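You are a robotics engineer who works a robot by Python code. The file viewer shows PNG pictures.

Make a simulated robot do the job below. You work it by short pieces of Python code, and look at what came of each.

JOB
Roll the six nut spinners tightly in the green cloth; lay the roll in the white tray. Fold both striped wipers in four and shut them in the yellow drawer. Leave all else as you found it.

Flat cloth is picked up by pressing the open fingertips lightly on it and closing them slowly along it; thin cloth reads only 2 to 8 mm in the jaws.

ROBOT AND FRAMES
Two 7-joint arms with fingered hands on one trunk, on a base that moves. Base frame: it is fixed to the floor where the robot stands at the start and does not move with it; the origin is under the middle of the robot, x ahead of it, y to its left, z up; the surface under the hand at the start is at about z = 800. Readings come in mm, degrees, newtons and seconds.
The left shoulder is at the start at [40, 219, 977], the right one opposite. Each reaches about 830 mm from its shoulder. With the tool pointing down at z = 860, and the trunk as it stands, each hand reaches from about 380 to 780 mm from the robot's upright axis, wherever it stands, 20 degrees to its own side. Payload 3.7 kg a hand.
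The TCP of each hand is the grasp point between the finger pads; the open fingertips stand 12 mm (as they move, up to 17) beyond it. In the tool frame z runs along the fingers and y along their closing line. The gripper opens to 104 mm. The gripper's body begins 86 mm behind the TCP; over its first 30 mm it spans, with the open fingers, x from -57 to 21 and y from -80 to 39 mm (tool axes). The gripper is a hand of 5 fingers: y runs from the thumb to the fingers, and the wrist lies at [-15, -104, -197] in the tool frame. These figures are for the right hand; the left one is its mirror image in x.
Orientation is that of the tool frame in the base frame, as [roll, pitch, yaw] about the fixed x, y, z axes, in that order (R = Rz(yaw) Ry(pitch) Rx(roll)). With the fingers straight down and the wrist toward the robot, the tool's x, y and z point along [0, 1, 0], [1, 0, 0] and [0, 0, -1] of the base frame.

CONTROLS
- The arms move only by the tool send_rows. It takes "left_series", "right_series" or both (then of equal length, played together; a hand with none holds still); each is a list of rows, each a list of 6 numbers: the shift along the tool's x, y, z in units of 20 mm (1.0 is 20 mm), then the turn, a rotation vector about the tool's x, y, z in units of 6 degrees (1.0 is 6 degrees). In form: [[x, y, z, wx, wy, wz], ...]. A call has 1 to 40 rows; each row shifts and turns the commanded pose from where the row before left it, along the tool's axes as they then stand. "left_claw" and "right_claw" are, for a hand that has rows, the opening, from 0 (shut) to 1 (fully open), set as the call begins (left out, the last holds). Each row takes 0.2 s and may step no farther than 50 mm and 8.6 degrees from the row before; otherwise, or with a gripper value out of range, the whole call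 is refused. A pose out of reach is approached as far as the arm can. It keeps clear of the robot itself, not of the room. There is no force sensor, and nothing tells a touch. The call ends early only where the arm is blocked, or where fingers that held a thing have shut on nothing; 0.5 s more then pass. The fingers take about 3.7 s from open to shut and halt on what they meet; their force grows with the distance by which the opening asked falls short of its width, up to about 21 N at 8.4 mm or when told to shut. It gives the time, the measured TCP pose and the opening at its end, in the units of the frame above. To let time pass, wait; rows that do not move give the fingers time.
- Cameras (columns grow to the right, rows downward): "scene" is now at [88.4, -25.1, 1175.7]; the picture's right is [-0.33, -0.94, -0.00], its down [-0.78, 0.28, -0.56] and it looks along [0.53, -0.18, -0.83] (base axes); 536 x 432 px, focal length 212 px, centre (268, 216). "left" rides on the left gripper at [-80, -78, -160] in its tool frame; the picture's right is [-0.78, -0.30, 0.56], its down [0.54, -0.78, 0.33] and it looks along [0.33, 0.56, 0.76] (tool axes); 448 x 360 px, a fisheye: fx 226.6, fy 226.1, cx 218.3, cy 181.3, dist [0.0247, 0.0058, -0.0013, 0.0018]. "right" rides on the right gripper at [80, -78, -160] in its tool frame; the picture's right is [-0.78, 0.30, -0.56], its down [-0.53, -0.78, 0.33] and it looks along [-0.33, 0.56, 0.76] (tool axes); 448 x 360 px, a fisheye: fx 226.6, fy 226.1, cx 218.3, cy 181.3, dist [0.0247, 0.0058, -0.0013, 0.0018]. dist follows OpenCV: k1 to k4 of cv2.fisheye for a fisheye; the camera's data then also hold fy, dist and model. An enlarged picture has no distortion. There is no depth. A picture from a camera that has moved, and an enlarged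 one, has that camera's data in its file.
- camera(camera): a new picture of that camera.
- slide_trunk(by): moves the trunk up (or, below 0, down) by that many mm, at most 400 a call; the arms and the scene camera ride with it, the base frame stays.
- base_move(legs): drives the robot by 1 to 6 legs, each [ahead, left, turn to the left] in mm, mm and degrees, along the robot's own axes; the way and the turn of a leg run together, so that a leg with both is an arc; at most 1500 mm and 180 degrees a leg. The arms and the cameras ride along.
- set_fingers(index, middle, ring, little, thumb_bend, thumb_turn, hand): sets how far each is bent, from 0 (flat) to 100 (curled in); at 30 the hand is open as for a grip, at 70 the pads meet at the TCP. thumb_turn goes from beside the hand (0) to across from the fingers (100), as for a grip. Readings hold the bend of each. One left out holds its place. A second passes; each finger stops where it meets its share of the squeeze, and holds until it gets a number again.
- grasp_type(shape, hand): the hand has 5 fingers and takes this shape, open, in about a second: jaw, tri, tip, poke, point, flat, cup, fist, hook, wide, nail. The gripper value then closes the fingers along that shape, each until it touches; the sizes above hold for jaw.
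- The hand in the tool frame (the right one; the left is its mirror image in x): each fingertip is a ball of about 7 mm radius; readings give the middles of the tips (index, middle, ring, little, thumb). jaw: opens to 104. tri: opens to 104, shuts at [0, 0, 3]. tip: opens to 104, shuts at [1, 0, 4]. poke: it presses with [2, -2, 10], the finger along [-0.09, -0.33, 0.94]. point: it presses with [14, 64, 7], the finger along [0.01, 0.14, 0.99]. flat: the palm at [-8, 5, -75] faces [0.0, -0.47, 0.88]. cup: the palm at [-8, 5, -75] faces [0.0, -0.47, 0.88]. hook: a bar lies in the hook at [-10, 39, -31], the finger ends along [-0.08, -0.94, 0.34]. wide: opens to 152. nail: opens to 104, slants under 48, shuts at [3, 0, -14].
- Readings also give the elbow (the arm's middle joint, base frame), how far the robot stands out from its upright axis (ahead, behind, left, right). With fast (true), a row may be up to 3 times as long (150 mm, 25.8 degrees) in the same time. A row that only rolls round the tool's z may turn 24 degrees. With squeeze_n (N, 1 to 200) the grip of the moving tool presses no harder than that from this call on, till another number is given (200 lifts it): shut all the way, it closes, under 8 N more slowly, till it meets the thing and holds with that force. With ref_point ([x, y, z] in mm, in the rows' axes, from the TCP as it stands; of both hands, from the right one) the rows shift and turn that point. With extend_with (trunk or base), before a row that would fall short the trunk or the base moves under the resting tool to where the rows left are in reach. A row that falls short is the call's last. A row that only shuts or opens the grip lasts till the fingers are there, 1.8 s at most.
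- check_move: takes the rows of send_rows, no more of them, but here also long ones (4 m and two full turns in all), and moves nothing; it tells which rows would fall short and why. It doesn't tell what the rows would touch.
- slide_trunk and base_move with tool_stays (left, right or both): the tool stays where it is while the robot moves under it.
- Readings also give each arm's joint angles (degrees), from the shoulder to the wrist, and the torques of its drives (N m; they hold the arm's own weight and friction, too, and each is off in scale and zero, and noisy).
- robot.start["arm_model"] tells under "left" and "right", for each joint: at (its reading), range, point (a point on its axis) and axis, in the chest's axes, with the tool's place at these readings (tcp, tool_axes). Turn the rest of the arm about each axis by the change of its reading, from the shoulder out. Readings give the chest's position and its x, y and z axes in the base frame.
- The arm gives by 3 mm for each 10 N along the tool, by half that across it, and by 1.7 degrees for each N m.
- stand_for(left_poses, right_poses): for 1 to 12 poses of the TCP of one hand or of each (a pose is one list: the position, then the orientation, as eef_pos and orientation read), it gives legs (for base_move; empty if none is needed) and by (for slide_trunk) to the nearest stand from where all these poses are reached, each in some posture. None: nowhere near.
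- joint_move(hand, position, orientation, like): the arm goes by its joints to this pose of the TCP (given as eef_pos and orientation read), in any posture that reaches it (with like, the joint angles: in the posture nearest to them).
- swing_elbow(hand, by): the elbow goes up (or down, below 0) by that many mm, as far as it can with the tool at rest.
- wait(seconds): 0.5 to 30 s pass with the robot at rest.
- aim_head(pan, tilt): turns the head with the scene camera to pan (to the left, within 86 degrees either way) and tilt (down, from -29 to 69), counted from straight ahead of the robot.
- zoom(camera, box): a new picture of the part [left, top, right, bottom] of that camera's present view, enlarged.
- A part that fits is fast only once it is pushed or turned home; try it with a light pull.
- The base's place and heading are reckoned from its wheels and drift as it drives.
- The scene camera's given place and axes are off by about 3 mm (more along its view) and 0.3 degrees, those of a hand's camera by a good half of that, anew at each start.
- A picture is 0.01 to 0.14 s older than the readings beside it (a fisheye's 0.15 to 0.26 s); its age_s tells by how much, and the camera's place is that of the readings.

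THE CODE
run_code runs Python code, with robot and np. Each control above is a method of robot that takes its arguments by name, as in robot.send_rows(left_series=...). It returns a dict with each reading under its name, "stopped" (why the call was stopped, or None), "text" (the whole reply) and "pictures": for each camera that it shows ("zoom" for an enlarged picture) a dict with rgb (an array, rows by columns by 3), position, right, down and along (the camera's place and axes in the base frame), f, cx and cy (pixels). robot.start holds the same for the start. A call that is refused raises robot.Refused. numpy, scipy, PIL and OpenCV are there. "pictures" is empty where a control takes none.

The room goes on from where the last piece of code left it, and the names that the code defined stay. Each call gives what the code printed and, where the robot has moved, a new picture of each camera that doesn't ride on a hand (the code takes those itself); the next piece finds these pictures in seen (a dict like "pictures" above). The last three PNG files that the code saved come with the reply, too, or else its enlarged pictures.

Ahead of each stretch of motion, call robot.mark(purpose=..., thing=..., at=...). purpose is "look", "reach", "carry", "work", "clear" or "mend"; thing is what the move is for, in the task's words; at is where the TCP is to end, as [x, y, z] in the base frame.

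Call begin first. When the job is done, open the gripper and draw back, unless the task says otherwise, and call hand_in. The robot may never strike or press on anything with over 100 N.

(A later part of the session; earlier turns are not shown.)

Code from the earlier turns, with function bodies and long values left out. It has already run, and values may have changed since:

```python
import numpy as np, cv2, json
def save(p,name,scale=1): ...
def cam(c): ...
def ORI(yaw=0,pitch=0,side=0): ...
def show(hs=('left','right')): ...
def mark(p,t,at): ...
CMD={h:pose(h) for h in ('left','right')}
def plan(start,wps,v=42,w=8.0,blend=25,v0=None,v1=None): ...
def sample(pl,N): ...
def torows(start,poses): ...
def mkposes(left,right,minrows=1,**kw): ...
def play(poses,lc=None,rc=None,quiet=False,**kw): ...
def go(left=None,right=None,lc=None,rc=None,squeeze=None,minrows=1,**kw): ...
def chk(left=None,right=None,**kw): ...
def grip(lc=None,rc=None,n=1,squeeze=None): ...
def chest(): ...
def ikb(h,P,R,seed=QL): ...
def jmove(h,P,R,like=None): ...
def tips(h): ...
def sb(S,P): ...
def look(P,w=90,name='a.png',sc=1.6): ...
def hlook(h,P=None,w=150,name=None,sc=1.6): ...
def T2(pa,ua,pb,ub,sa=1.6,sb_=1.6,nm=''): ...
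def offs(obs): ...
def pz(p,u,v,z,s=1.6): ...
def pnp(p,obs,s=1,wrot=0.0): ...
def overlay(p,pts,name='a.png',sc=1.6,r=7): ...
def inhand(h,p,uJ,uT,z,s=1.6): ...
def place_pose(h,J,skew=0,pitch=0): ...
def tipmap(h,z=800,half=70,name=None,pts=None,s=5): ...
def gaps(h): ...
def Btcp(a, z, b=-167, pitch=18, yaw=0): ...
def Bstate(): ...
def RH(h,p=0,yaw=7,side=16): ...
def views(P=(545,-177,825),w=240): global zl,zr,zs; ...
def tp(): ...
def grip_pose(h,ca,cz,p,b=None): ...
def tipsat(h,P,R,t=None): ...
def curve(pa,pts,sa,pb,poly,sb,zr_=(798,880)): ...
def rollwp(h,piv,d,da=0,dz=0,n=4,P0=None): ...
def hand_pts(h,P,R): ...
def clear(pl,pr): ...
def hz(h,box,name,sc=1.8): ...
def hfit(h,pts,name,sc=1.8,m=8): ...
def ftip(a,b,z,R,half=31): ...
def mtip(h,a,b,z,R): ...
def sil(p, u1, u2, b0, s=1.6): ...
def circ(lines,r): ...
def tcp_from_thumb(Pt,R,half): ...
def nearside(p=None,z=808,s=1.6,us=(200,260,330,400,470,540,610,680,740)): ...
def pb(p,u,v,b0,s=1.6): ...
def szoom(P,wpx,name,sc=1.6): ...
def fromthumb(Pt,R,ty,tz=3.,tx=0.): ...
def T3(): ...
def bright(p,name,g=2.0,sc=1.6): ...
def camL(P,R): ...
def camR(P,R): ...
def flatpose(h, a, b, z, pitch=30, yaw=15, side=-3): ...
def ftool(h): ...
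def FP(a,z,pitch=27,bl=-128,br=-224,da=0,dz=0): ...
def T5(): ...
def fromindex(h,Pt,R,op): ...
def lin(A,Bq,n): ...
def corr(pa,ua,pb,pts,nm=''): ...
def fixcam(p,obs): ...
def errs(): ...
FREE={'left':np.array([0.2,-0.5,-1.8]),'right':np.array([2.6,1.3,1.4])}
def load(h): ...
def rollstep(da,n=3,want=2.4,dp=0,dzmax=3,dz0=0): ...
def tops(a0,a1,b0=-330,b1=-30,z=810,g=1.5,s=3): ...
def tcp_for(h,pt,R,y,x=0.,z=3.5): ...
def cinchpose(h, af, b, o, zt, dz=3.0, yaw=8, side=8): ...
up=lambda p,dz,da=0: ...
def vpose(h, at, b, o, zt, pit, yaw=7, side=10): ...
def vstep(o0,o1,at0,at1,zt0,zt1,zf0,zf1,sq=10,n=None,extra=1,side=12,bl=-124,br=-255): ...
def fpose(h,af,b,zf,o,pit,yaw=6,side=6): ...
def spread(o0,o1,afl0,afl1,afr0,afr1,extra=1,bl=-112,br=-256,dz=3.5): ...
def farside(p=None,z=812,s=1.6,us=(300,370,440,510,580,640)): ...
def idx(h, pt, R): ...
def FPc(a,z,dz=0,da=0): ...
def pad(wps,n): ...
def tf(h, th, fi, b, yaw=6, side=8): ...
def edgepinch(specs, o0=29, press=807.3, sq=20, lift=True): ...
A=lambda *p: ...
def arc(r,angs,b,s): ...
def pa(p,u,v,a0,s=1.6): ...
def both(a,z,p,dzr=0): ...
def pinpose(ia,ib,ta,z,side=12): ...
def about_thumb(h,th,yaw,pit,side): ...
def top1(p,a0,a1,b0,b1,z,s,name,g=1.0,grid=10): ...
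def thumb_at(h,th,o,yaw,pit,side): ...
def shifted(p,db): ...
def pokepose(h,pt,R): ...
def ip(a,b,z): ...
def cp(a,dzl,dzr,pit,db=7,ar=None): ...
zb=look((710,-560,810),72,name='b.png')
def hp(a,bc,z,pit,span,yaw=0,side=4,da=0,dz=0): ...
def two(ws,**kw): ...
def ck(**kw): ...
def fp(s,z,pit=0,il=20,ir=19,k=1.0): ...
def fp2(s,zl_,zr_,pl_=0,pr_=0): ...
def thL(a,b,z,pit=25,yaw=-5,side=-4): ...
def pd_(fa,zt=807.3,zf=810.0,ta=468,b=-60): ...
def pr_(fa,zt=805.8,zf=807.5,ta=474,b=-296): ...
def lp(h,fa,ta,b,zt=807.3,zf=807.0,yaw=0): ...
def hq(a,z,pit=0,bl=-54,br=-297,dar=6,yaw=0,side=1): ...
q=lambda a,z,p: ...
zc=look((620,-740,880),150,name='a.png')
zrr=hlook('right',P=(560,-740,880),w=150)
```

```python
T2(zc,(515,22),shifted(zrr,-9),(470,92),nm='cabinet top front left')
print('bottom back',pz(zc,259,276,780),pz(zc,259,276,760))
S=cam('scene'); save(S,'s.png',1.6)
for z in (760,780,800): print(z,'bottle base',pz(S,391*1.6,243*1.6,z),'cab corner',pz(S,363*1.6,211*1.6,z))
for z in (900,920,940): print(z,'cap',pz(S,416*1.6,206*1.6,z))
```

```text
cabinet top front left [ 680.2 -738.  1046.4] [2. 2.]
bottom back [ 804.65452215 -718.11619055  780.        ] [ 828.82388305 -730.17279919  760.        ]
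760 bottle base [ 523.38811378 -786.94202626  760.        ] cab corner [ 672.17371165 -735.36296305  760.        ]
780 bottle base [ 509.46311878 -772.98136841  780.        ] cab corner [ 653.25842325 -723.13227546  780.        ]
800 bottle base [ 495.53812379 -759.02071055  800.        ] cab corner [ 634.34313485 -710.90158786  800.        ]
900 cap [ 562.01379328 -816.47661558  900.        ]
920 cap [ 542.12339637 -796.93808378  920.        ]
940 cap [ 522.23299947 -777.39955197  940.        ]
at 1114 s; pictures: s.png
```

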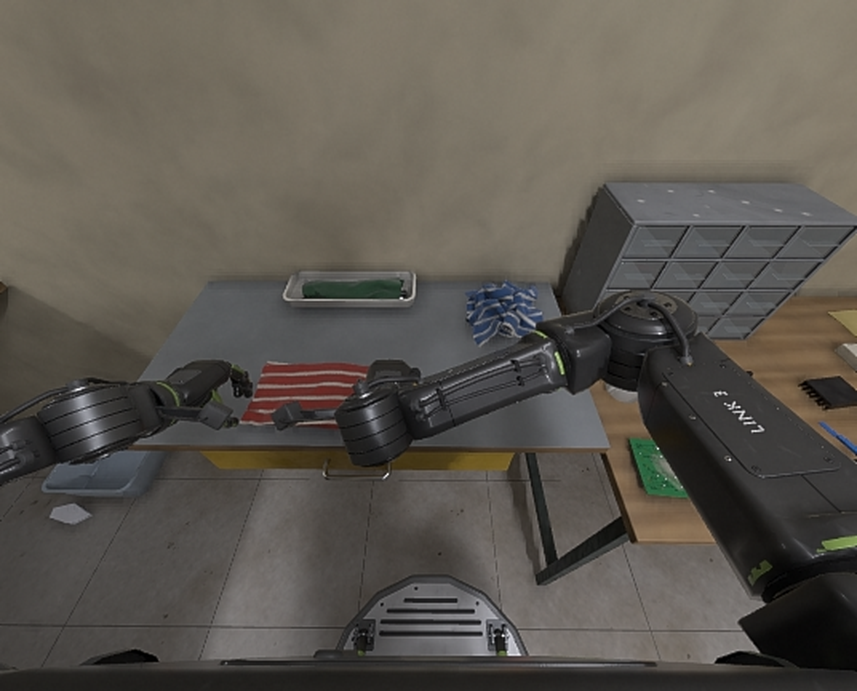

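```python
def midp(h,pt,R,o=16):
    x=-9 if h=='right' else 8
    return np.array(pt,float)-R@np.array([x,(o+15)/2,4.5])-FREE[h],R
RL=ORI(-6,-10,-24); RR=ORI(2,-10,10)
pl=midp('left',(615,-484,806.5),RL); pr=midp('right',(631,-604,806.5),RR)
print(pl[0],pr[0],clear(pl,pr))
L=[(A(500,-270,900),ORI(-3,0,-12)),up(pl,60,-25),up(pl,26)]; Rr=[(A(500,-480,900),ORI(0,0,5)),up(pr,60,-25),up(pr,26)]
ps=mkposes(L,Rr); print([round(clear(a,b)) for a,b in zip(ps['left'],ps['right'])]); ck(left=L,right=Rr)
```

```text
[ 600.71837492 -488.28614326  816.24450587] [ 617.00302038 -596.51946646  814.8949458 ] 4.050279548787046
[31, 30, 29, 29, 29, 29, 26, 23, 20, 17, 16, 10, 4]
13 every row is in reach
at 1114 s; pictures: scene
```

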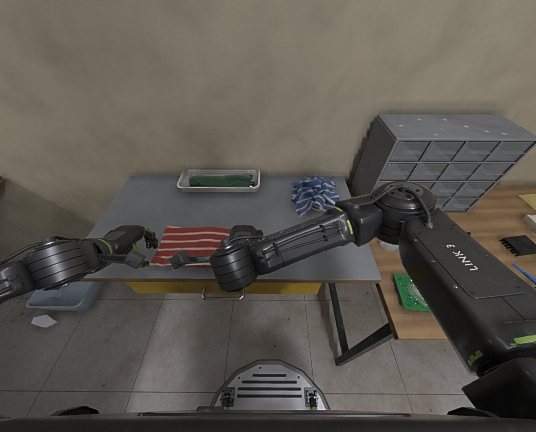

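```python
mark('reach','blue striped wiper',pr[0])
go(left=L,right=Rr,lc=16,rc=16)
show()
print(np.round(tips('left')[[0,1,4]],1)); print(np.round(tips('right')[[0,1,4]],1))
zl=hlook('left',P=(615,-490,815),w=150); zr=hlook('right',P=(630,-600,812),w=150); zs=look((660,-550,815),90)
```

```text
left 13 rows -> [ 600.9 -488.   842.1] [ -5.9 -10.  -23.7] err [ 0.2  0.3 -0.1] 0.3 open 14.8
right 13 rows -> [ 618.1 -596.9  840.4] [  2.1 -10.   10.3] err [ 1.1 -0.4 -0.5] 0.3 open 16.8
left [ 600.9 -488.   842.1] [ -5.9 -10.  -23.7] open 14.8 tri q [ 62.  -1. -60.  58.  45. -64.  53.] elb [ 330. -178. 1007.]
right [ 618.1 -596.9  840.4] [  2.1 -10.   10.3] open 16.8 tri q [ 81.  42. -94.  74.  77. -52.  39.] elb [ 297. -788. 1107.]
t 1118.1 base [   8.9 -372. ] 8.0 chest z 1146.4
[[ 614.2 -498.7  839. ]
 [ 615.3 -482.7  832.7]
 [ 585.  -487.4  841.9]]
[[ 632.2 -587.7  835.2]
 [ 632.7 -603.9  831.9]
 [ 601.2 -596.9  839.7]]
at 1118 s; pictures: scene, l.png, r.png, a.png
```

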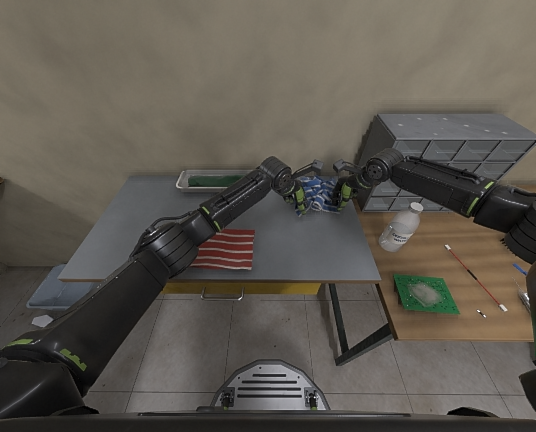

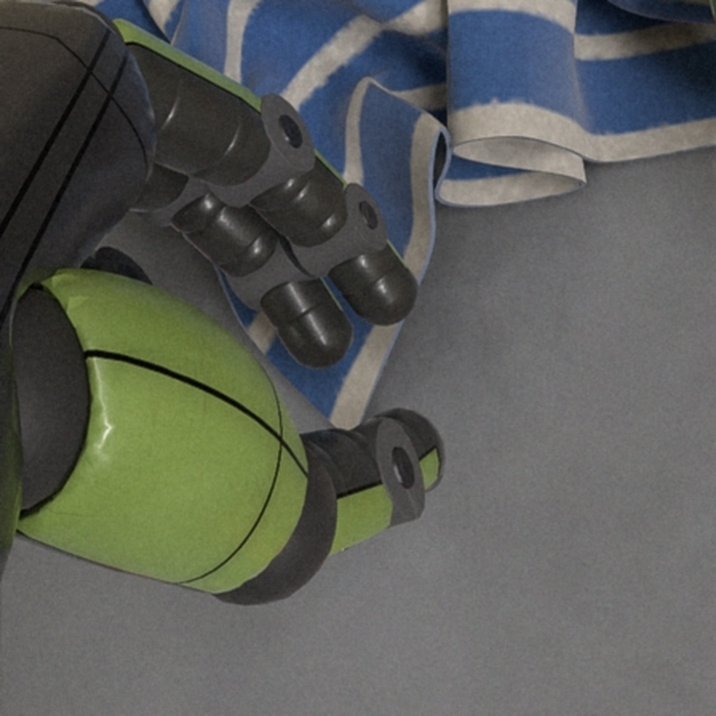

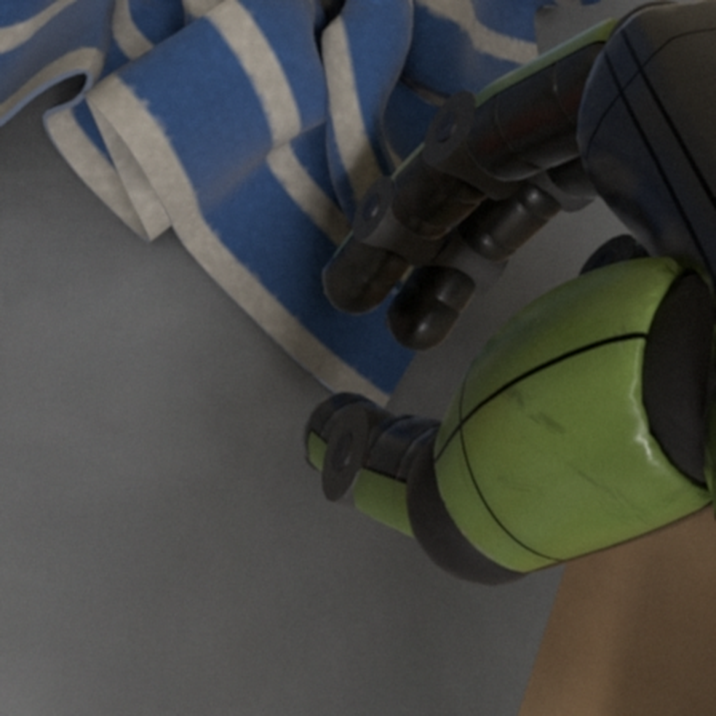

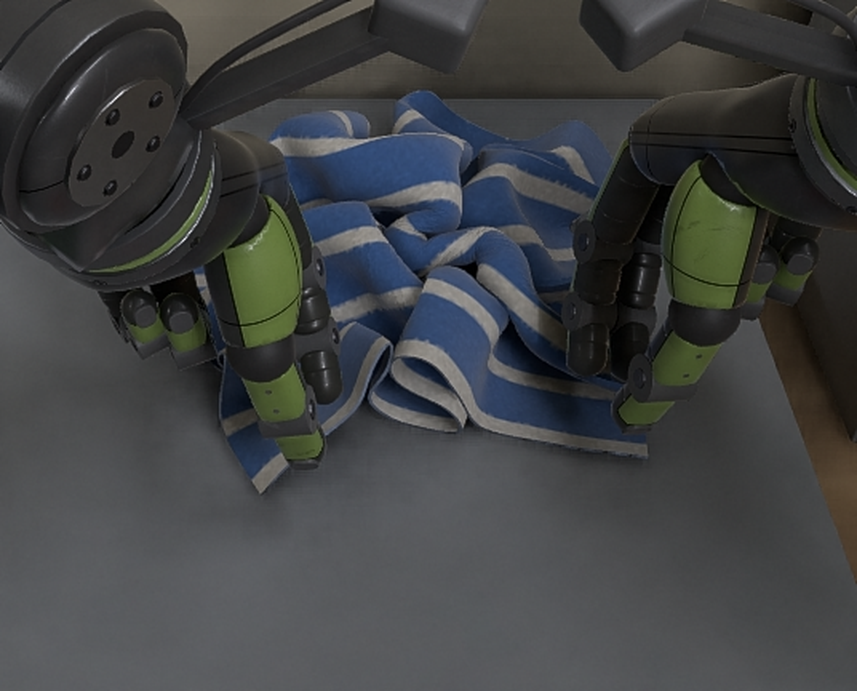

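```python
print('L edge pts',pz(zl,331,420,802),pz(zl,362,422,802),pz(zl,396,338,802),pz(zl,247,333,802))
print('R edge pts',pz(zr,386,408,802),pz(zr,416,353,802),pz(zr,332,392,802))
print('scene',pz(zs,260,494,802),pz(zs,648,458,802))
```

```text
L edge pts [ 604.9079789  -476.43026256  802.        ] [ 601.26391149 -482.70872226  802.        ] [ 615.34152537 -498.48285609  802.        ] [ 633.03864027 -466.78338101  802.        ]
R edge pts [ 620.99651689 -613.59912048  802.        ] [ 636.14170945 -615.00320757  802.        ] [ 618.35312722 -600.21081273  802.        ]
scene [ 599.0500337  -480.11052384  802.        ] [ 617.70611875 -625.77797558  802.        ]
at 1118 s; pictures: none, as the robot has not moved
```

```python
mark('work','blue striped wiper',(470,-640,815))
def tw(l,r,sl,sr,z=806.3): return midp('left',(*l,z),ORI(-6,-10,sl)),midp('right',(*r,z),ORI(2,-10,sr))
go(**two([tw((614,-484),(629,-604),-24,10)]),minrows=3)
print(load('left'),load('right'))
go(**two([tw((575,-440),(575,-618),-20,8),tw((490,-398),(490,-640),-14,8)]),minrows=12)
print(load('left'),load('right')); show()
zl=hlook('left',P=(560,-470,810),w=240); zr=hlook('right',P=(560,-570,810),w=240); zs=look((600,-530,815),150)
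```

```text
left 3 rows -> [ 599.3 -487.4  816.9] [ -5.9 -10.  -23.7] err [-0.4  0.9  0.9] 0.3 open 15.2
right 3 rows -> [ 615.6 -596.5  815.4] [  2.1 -10.   10.3] err [0.6 0.1 0.7] 0.3 open 16.8
[-0.17058721  0.56196519  0.65549413] [ 1.07486985 -0.03568781  0.5050542 ]
left 12 rows -> [ 475.1 -403.2  816.4] [ -5.8  -9.8 -13.9] err [-0.3  0.2  1.4] 0.3 open 15.2
right 12 rows -> [ 476.2 -632.5  814.6] [  2.1 -10.    8.2] err [ 0.3 -0.2  0.2] 0.2 open 16.8
[-0.06088304 -0.0854447   1.20248439] [ 0.78949594 -0.30975448 -0.01358202]
left [ 475.1 -403.2  816.4] [ -5.8  -9.8 -13.9] open 15.2 tri q [ 50.  18. -65. 100.  35. -81.  67.] elb [289. -73. 958.]
right [ 476.2 -632.5  814.6] [  2.1 -10.    8.2] open 16.8 tri q [ 77.  64. -97. 109.  60. -51.  57.] elb [ 202. -869. 1109.]
t 1123.0 base [   8.9 -372. ] 8.0 chest z 1146.8
at 1123 s; pictures: scene, l.png, r.png, a.png
```

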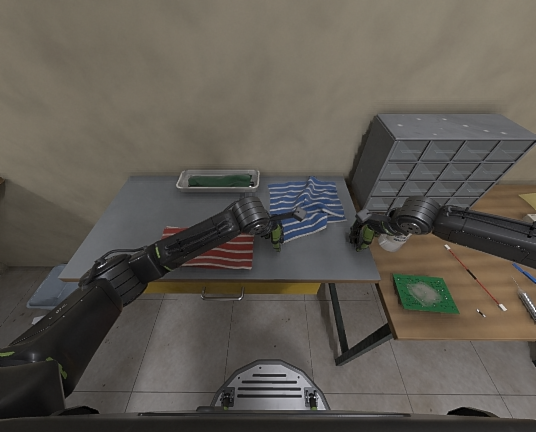

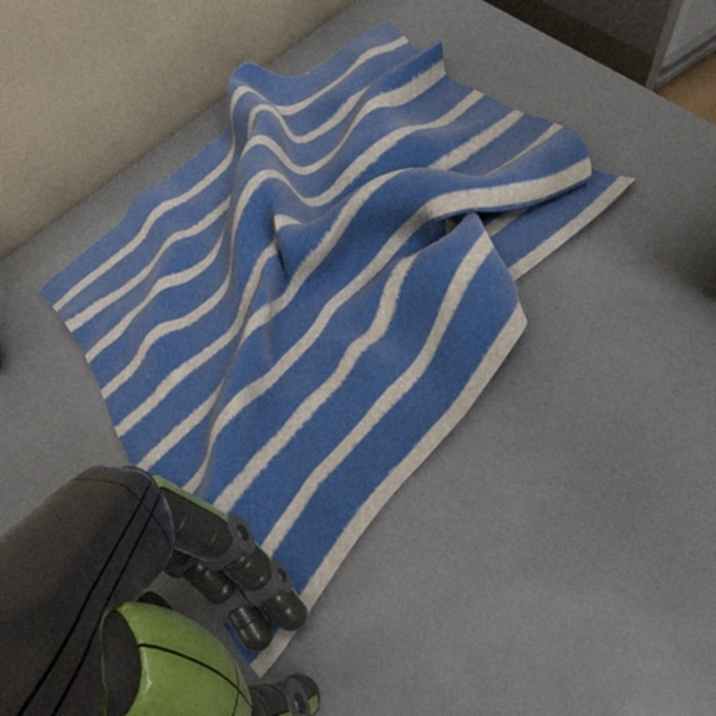

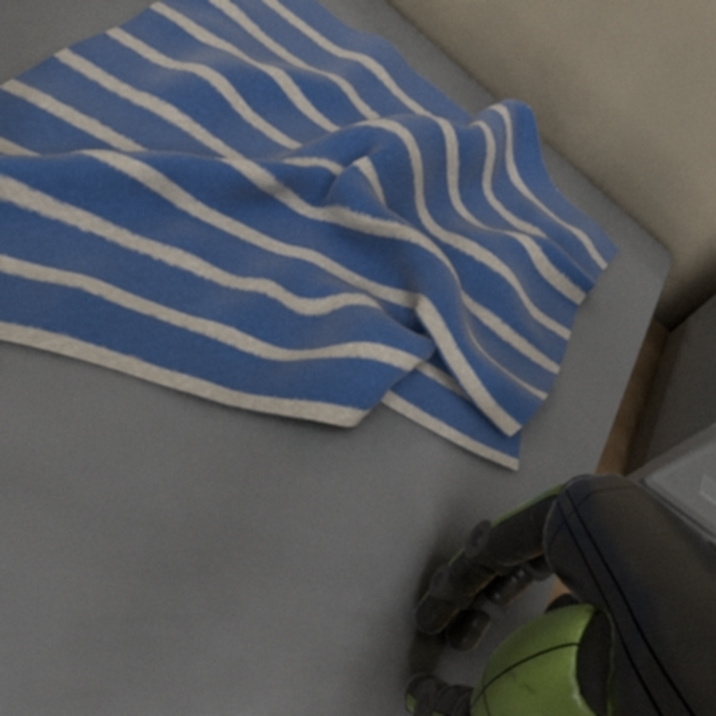

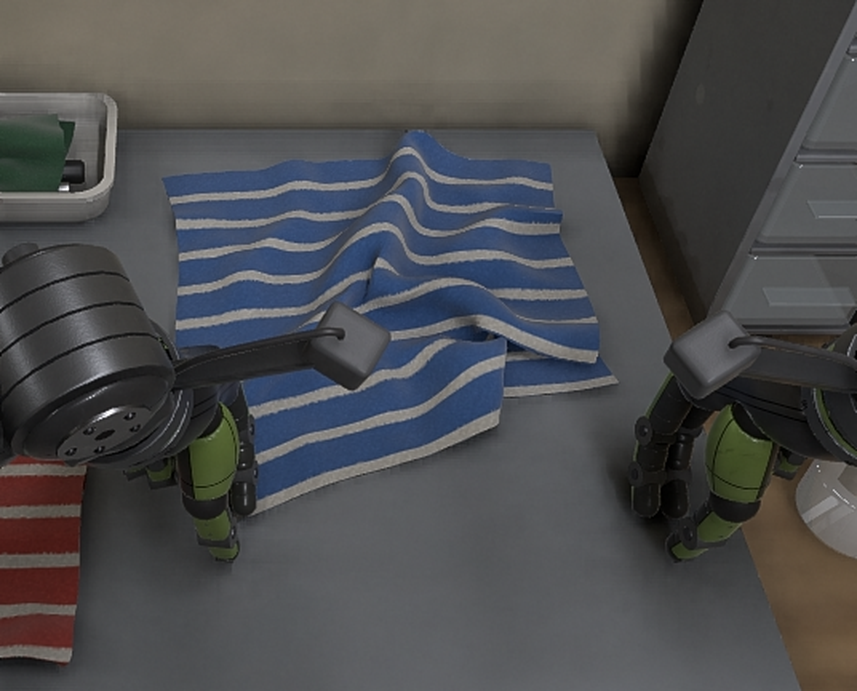

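```python
print(pz(zr,518,471,802),pz(zr,521,432,802),pz(zr,383,402,802),pz(zs,619,382,802))
print(np.round(tips('right')[[0,1,4]],1),np.round(tips('left')[[0,1,4]],1))
c=pz(zr,518,471,802)
mark('mend','blue striped wiper',(c[0],c[1]+14,815))
RR=ORI(2,-10,3)
pr=midp('right',(c[0]+12,c[1]+12,804.8),RR)
go(right=[up(CMD['right'],22,10),up(pr,24,-5),pr],minrows=6)
print(np.round(tips('right')[[0,1,4]],1),load('right'))
zr=hlook('right',P=(c[0],c[1],810),w=150)
```

```text
[ 582.10539467 -632.13210985  802.        ] [ 603.58559059 -624.89554756  802.        ] [ 571.17173796 -560.55277075  802.        ] [ 586.97190321 -644.45040963  802.        ]
[[ 490.3 -623.4  809.1]
 [ 490.9 -639.7  806.4]
 [ 459.3 -632.7  813.8]] [[ 488.3 -413.6  811.8]
 [ 489.9 -397.2  808.3]
 [ 459.3 -402.1  816. ]]
right 6 rows -> [ 579.9 -611.3  813.4] [  2.3 -10.    3.1] err [-0.   0.7  1.2] 0.3 open 16.8
[[ 593.8 -602.5  807.2]
 [ 594.7 -618.9  805.9]
 [ 563.  -611.9  812.6]] [0.47295202 0.55257666 1.01902406]
at 1125 s; pictures: scene, r.png
```

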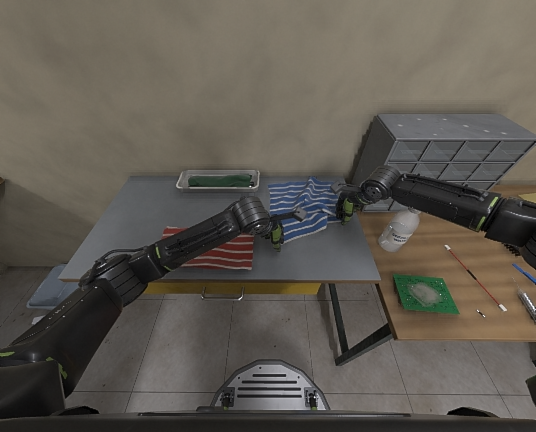

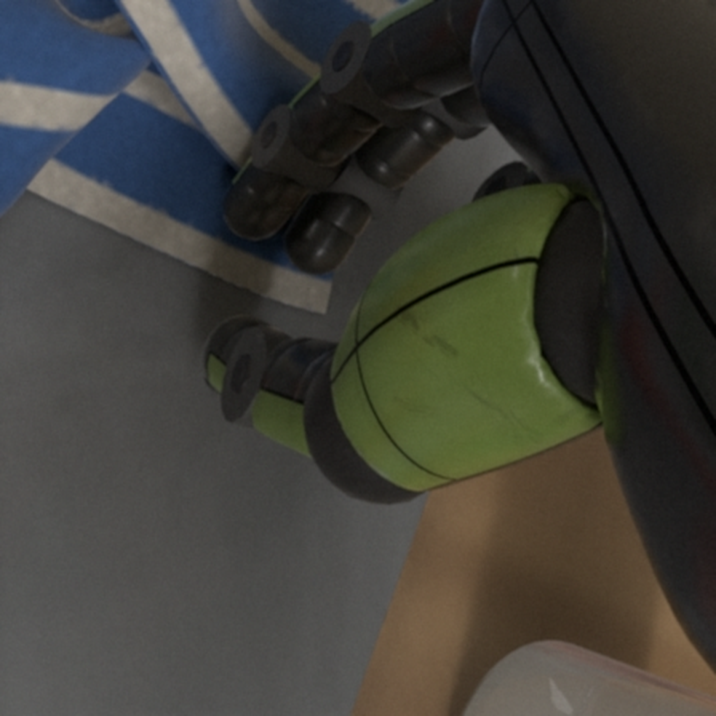

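```python
mark('work','blue striped wiper',(392,-636,813))
rr=lambda a,b: midp('right',(a,b,803.8),ORI(2,-10,3))
go(right=[rr(593,-620),rr(540,-636),rr(490,-642)],minrows=8)
print(load('right'))
zs=look((600,-530,815),150,name='b.png')
ll=lambda a,b: midp('left',(a,b,806.0),ORI(-6,-10,-12))
zr=hlook('right',P=(500,-630,810),w=150)
```

```text
right 8 rows -> [ 476.7 -632.9  813.6] [ 2.3 -9.6  3.1] err [0.9 1.  2.4] 0.5 open 16.8
[1.39047281 0.86512672 2.21902406]
at 1127 s; pictures: scene, b.png, r.png
```

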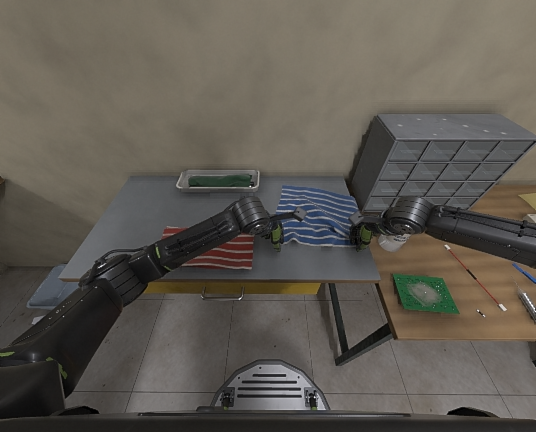

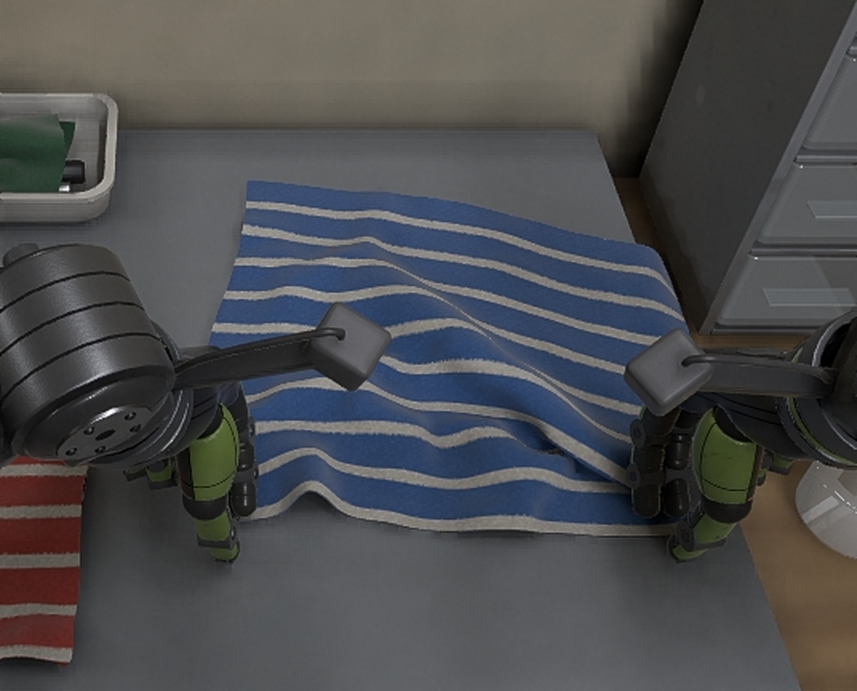

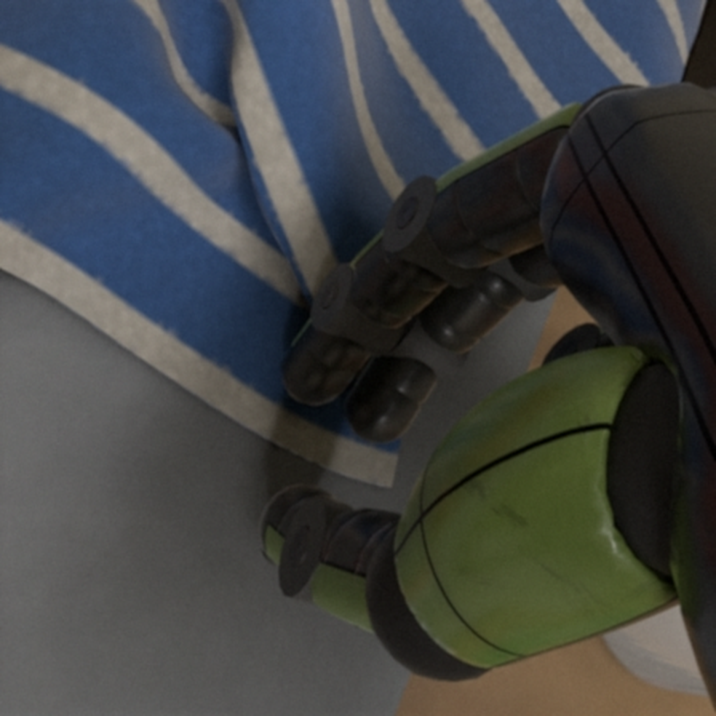

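```python
go(left=[ll(470,-372),ll(440,-360)],right=[rr(465,-630),rr(425,-618)],minrows=7)
print(load('left'),load('right'))
mark('reach','blue striped wiper',(530,-630,860))
go(left=[up(CMD['left'],25),(A(540,-375,865),ORI(-4,0,-2))],right=[up(CMD['right'],25),(A(500,-625,865),ORI(0,0,2))],lc=34,rc=34,minrows=5)
zl=hlook('left',P=(580,-420,805),w=220); zr=hlook('right',P=(540,-590,805),w=220); zs=look((570,-510,815),150)
```

```text
left 7 rows -> [ 425.4 -365.2  816.1] [ -5.9  -9.9 -12. ] err [0.  0.5 1.6] 0.1 open 15.6
right 7 rows -> [ 411.4 -610.   814.4] [ 2.2 -9.7  3.1] err [ 0.6 -0.1  3.2] 0.4 open 15.6
[0.22681363 0.18993941 1.43563585] [ 1.05760868 -0.23385006  3.01902406]
left 5 rows -> [ 538.3 -375.3  865.4] [-4.2 -0.  -1.8] err [-1.7 -0.3  0.4] 0.2 open 33.9
right 5 rows -> [ 499.6 -625.1  864. ] [-0.1  0.1  2.3] err [-0.4 -0.1 -1. ] 0.3 open 35.1
at 1131 s; pictures: scene, l.png, r.png, a.png
```

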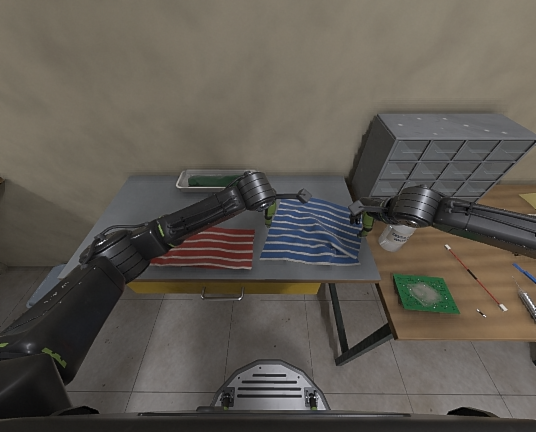

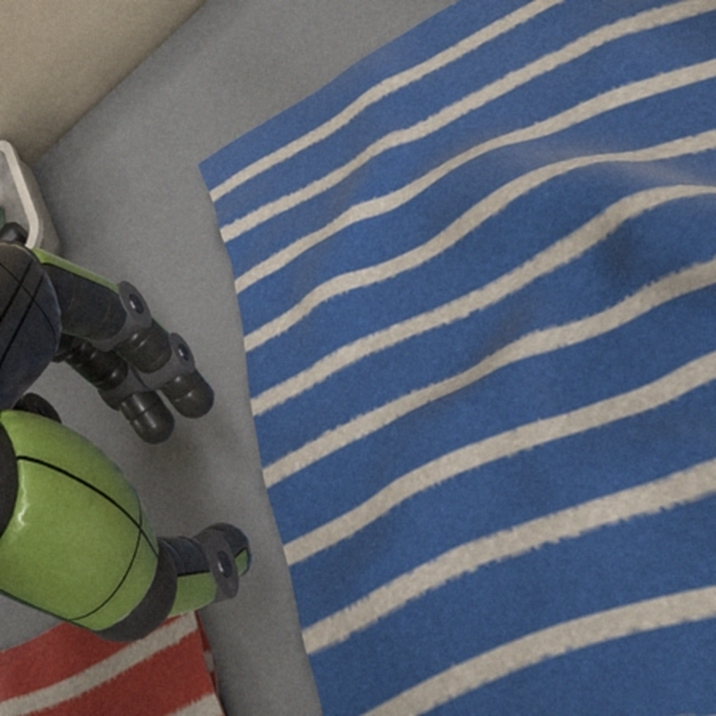

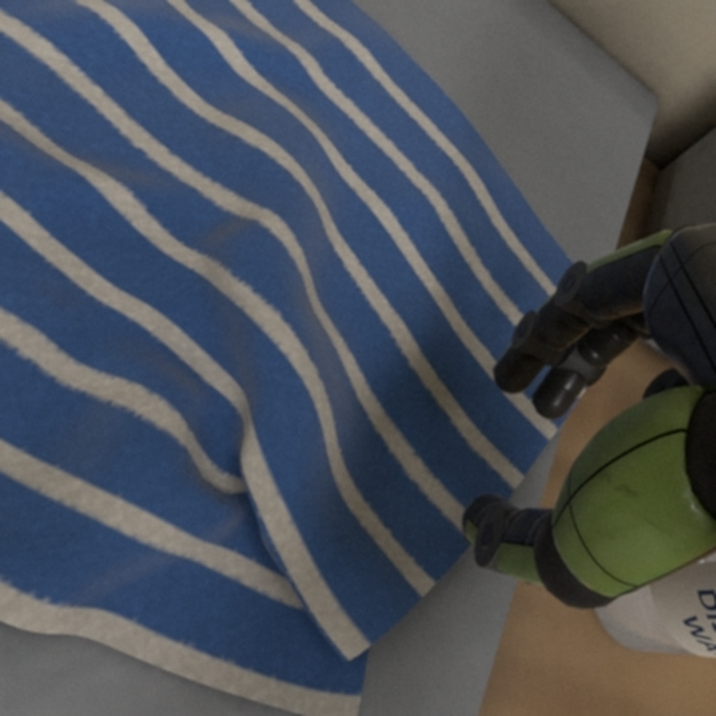

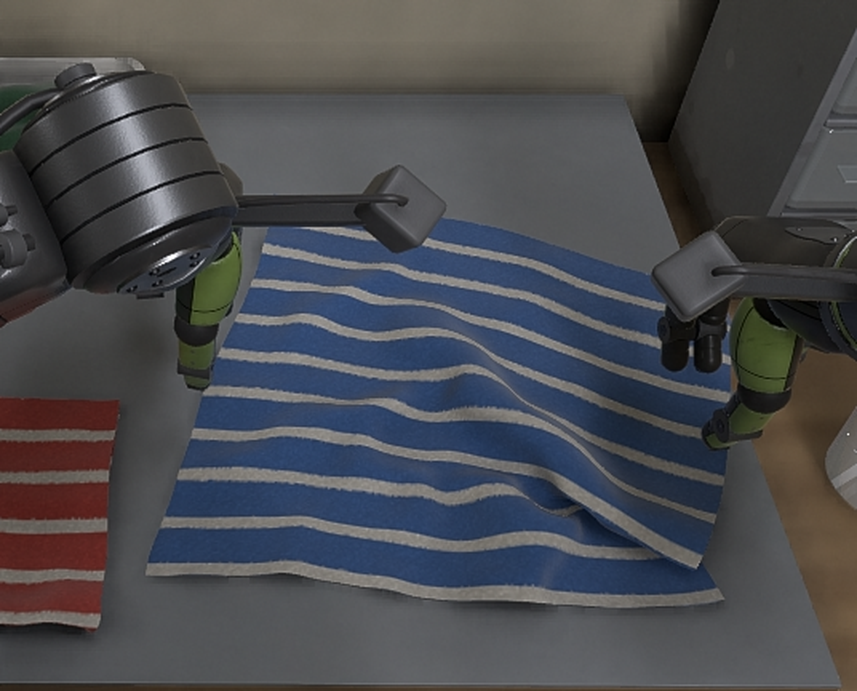

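```python
top1(zl,470,680,-520,-340,801,4,'t1.png',g=1.2,grid=20); top1(zr,400,600,-700,-520,800,4,'t2.png',g=1.3,grid=20)
top1(zs,390,730,-720,-330,801,2.3,'t3.png',g=1.2,grid=20)
```

```text
at 1131 s; pictures: t1.png, t2.png, t3.png
```

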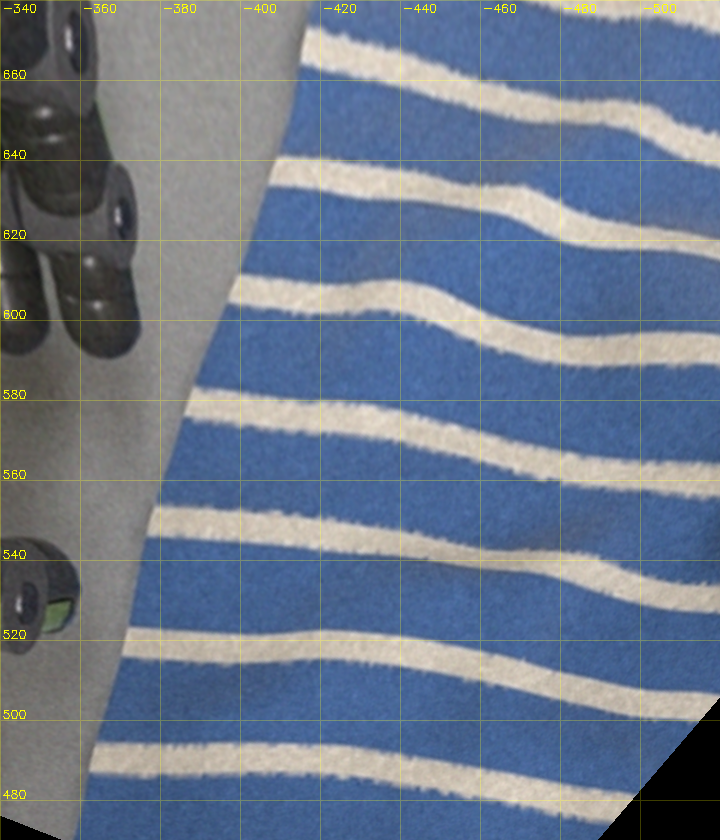

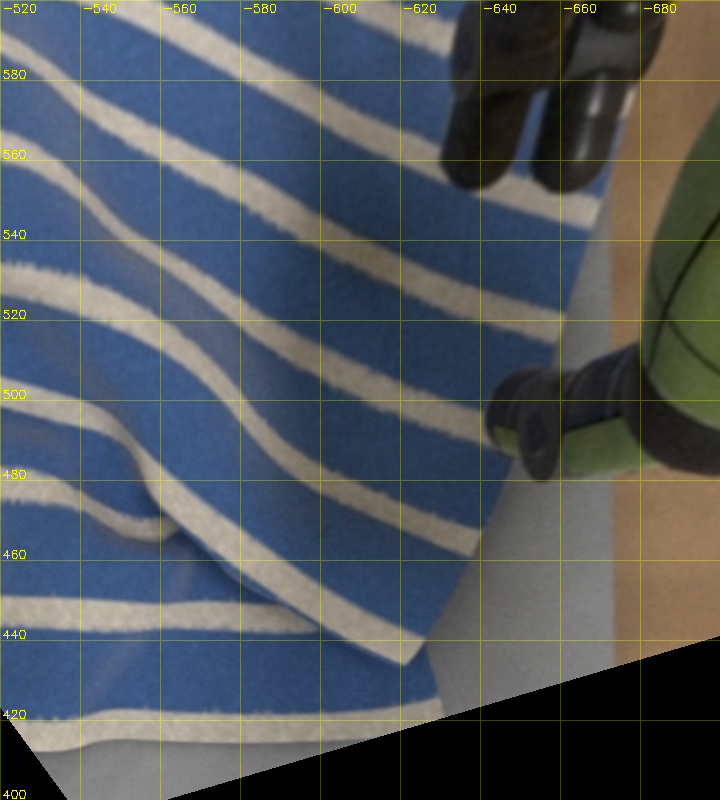

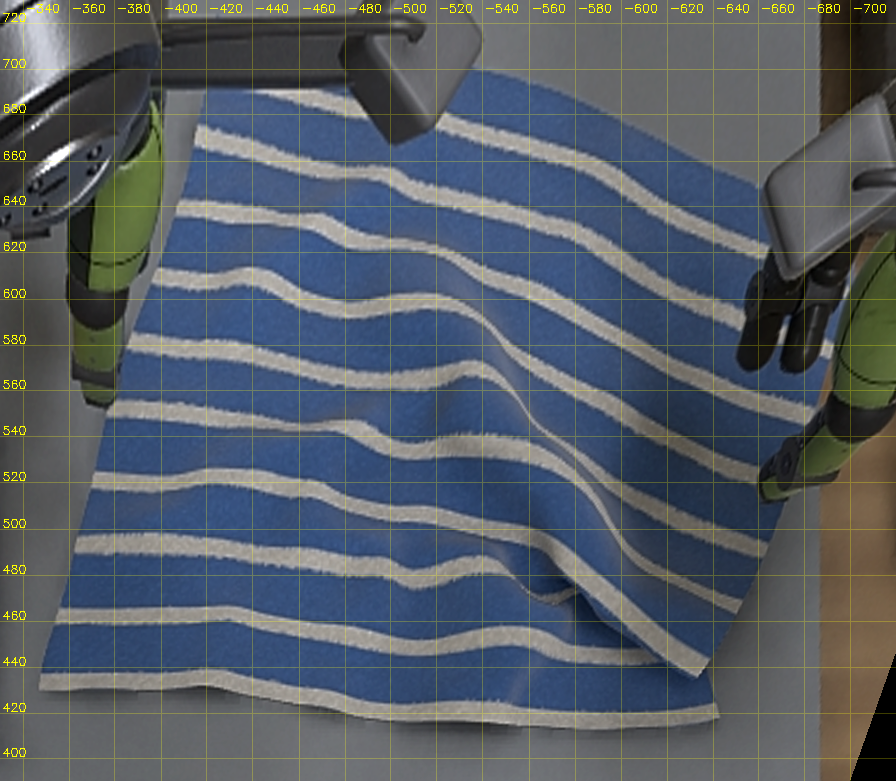

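```python
pL=(A(574.5,-408,810),ORI(-11,0,0)); pR=(A(493,-630,808.7),ORI(-21,0,0))
print(clear(pL,pR))
mark('reach','blue striped wiper',pR[0])
go(left=[up(pL,22),pL],right=[up(pR,22),pR],lc=28,rc=27,minrows=6)
print(np.round(tips('left')[[0,1,4]],1),load('left')); print(np.round(tips('right')[[0,1,4]],1),load('right'))
zl=hlook('left',P=(574,-410,805),w=130); zr=hlook('right',P=(492,-628,805),w=130)
```

```text
11.187323758590423
left 6 rows -> [ 572.9 -408.4  812.3] [-11.2   0.3  -0.1] err [-1.6 -0.4  2.3] 0.4 open 28.5
right 6 rows -> [ 493.2 -629.6  810.8] [-20.9   0.2   0.4] err [0.2 0.4 2.1] 0.5 open 26.5
[[ 591.7 -420.8  808.8]
 [ 595.9 -403.4  808.8]
 [ 551.1 -404.5  807.9]] [-1.36809689 -0.70436384  2.1       ]
[[ 515.5 -628.3  806.2]
 [ 509.8 -645.   806.4]
 [ 474.1 -621.6  807.4]] [0.68207204 0.34373261 1.9       ]
at 1132 s; pictures: scene, l.png, r.png
```

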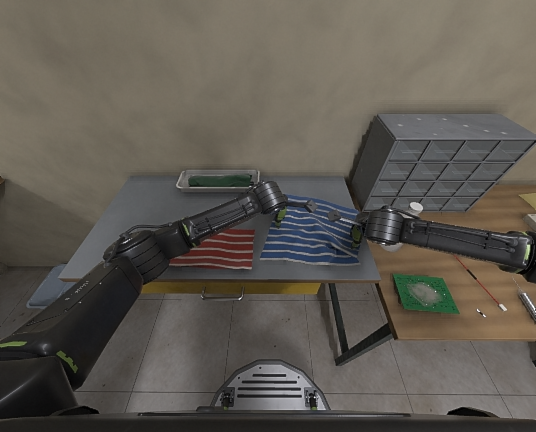

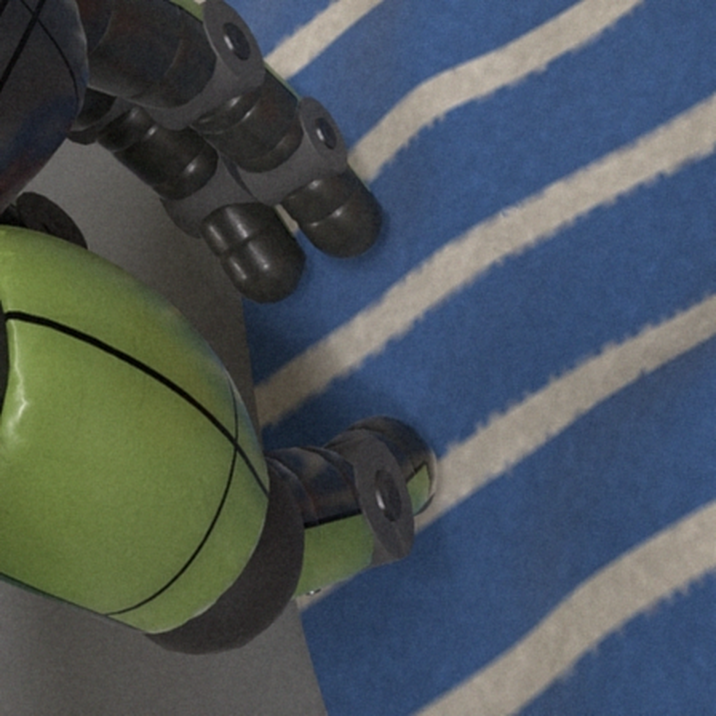

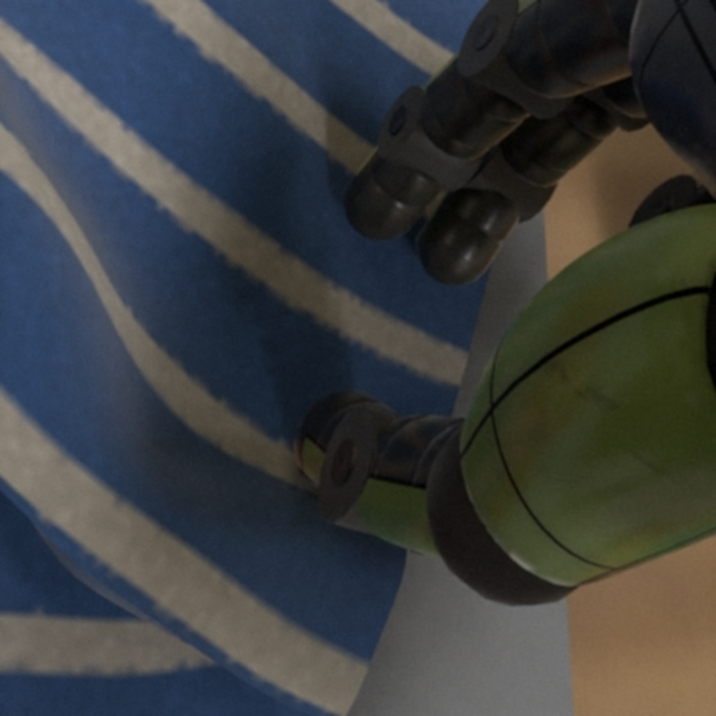

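```python
mark('work','blue striped wiper',pR[0])
play({'left':[(pL[0]+A(1,0,0.5),pL[1])]*7,'right':[up(pR,0.3)]*7},lc=0,rc=0,squeeze_n=20)
print(gaps('left'),gaps('right'))
zl=hlook('left',P=(574,-410,812),w=130); zr=hlook('right',P=(492,-628,812),w=130)
```

```text
left 7 rows -> [ 573.3 -408.5  812.7] [-11.2   0.1  -0.1] err [-2.2 -0.5  2.2] 0.3 open 0.0
right 7 rows -> [ 494.4 -629.2  811.7] [-20.9   0.3   0.4] err [1.4 0.8 2.7] 0.5 open 0.0
(array([12. , 11.5]), [[-9.6, 1.1, 3.4], [9.5, -0.2, 4.0], [-0.2, -6.4, 4.0]]) (array([ 9. , 12.8]), [[5.9, -2.1, 1.5], [-9.2, 3.2, 4.1], [-1.3, -6.9, 3.9]])
at 1135 s; pictures: scene, l.png, r.png
```

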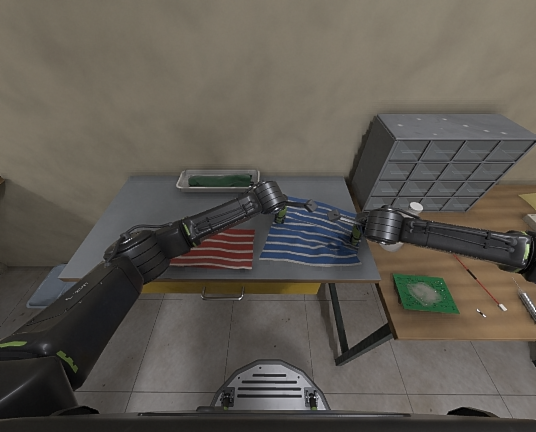

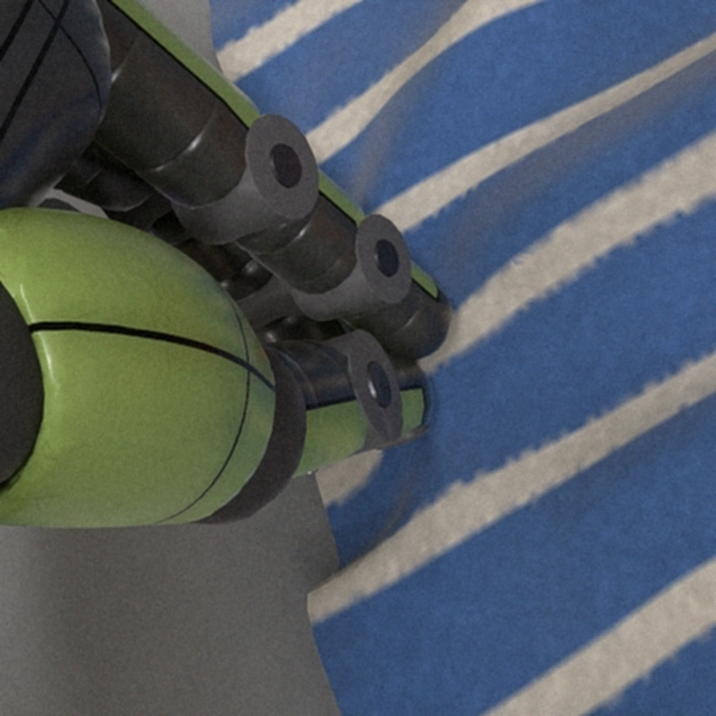

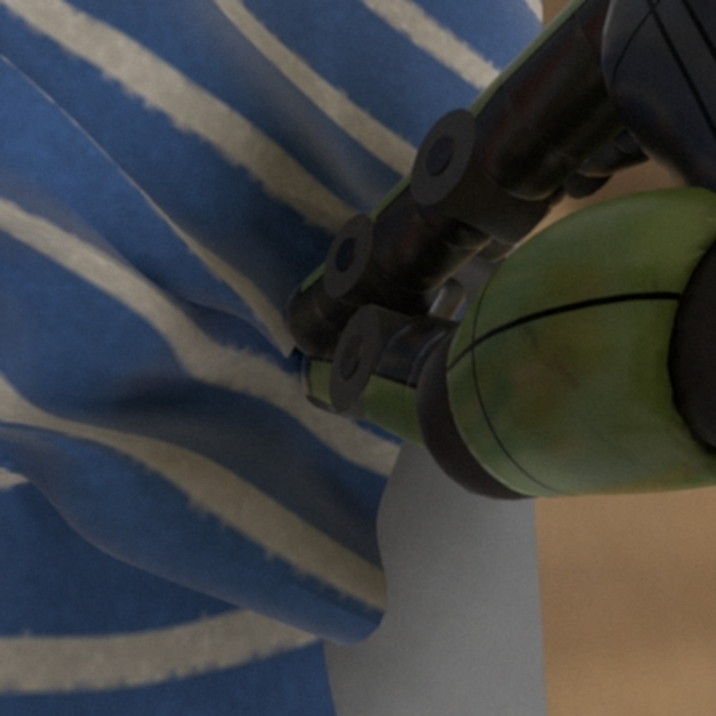

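```python
mark('carry','blue striped wiper',(520,-622,880))
go(left=[(A(572,-406,835),ORI(-10,0,0)),(A(566,-385,880),ORI(-7,0,-1))],right=[(A(496,-629,835),ORI(-18,0,0)),(A(520,-620,880),ORI(-10,0,1))],minrows=6)
print(gaps('left')[0],gaps('right')[0])
zl=hlook('left',P=(560,-430,850),w=220); zr=hlook('right',P=(520,-590,850),w=220); zs=look((550,-510,835),150)
```

```text
left 6 rows -> [ 564.7 -385.1  880.1] [-7.1 -0.  -0.9] err [-1.3 -0.1  0.1] 0.2 open 0.0
right 6 rows -> [ 520.4 -620.1  879.2] [-9.8 -0.1  1.1] err [ 0.4 -0.1 -0.8] 0.2 open 0.0
[10.4 10.9] [ 9.  12.8]
at 1136 s; pictures: scene, l.png, r.png, a.png
```

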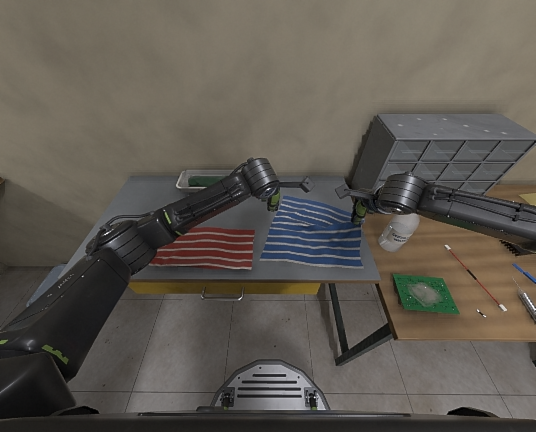

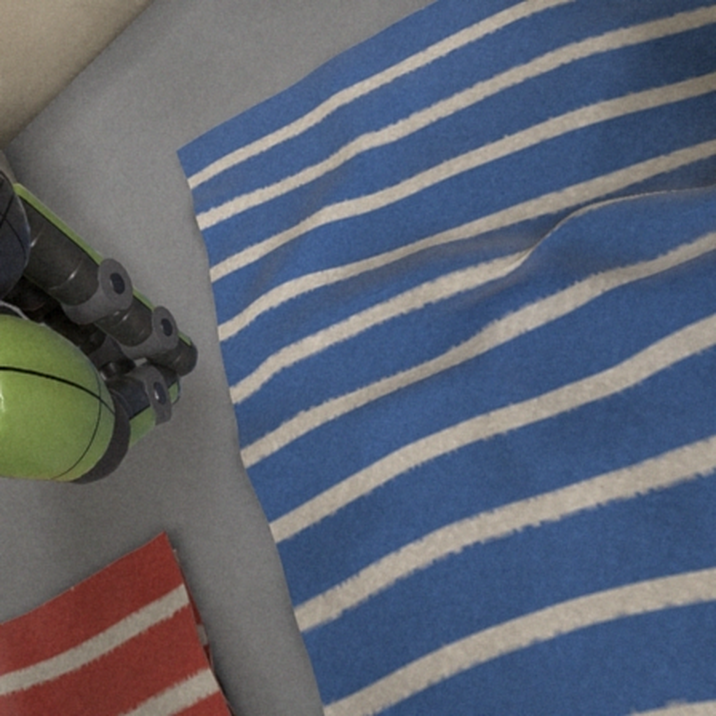

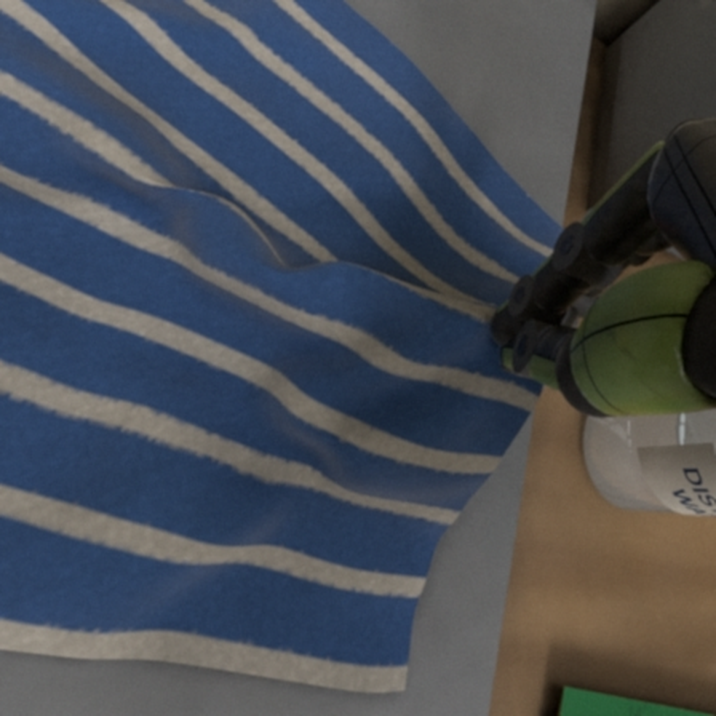

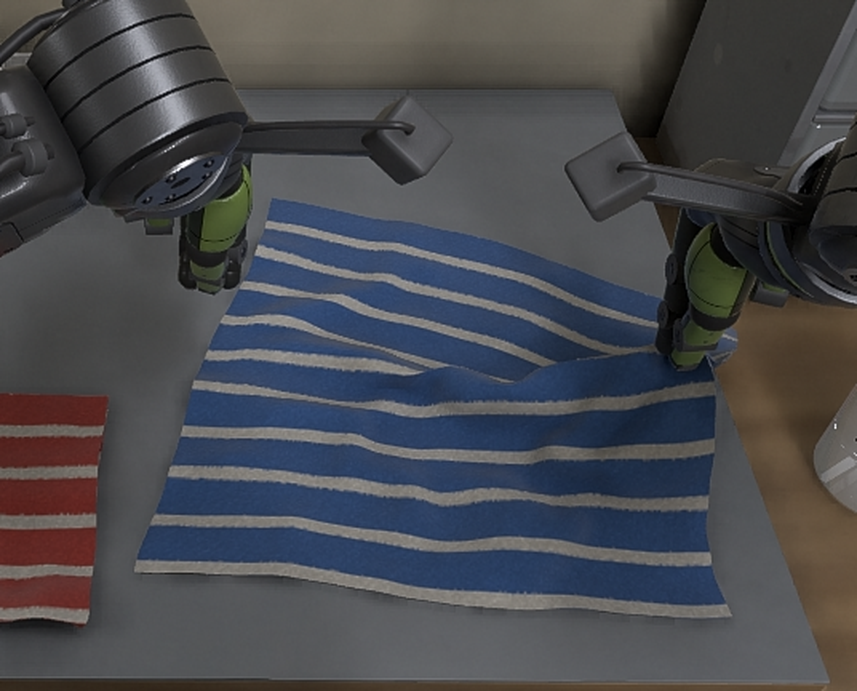

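```python
top1(zl,470,680,-520,-340,802,4,'t1.png',g=1.2,grid=20)
```

```text
at 1136 s; pictures: t1.png
```

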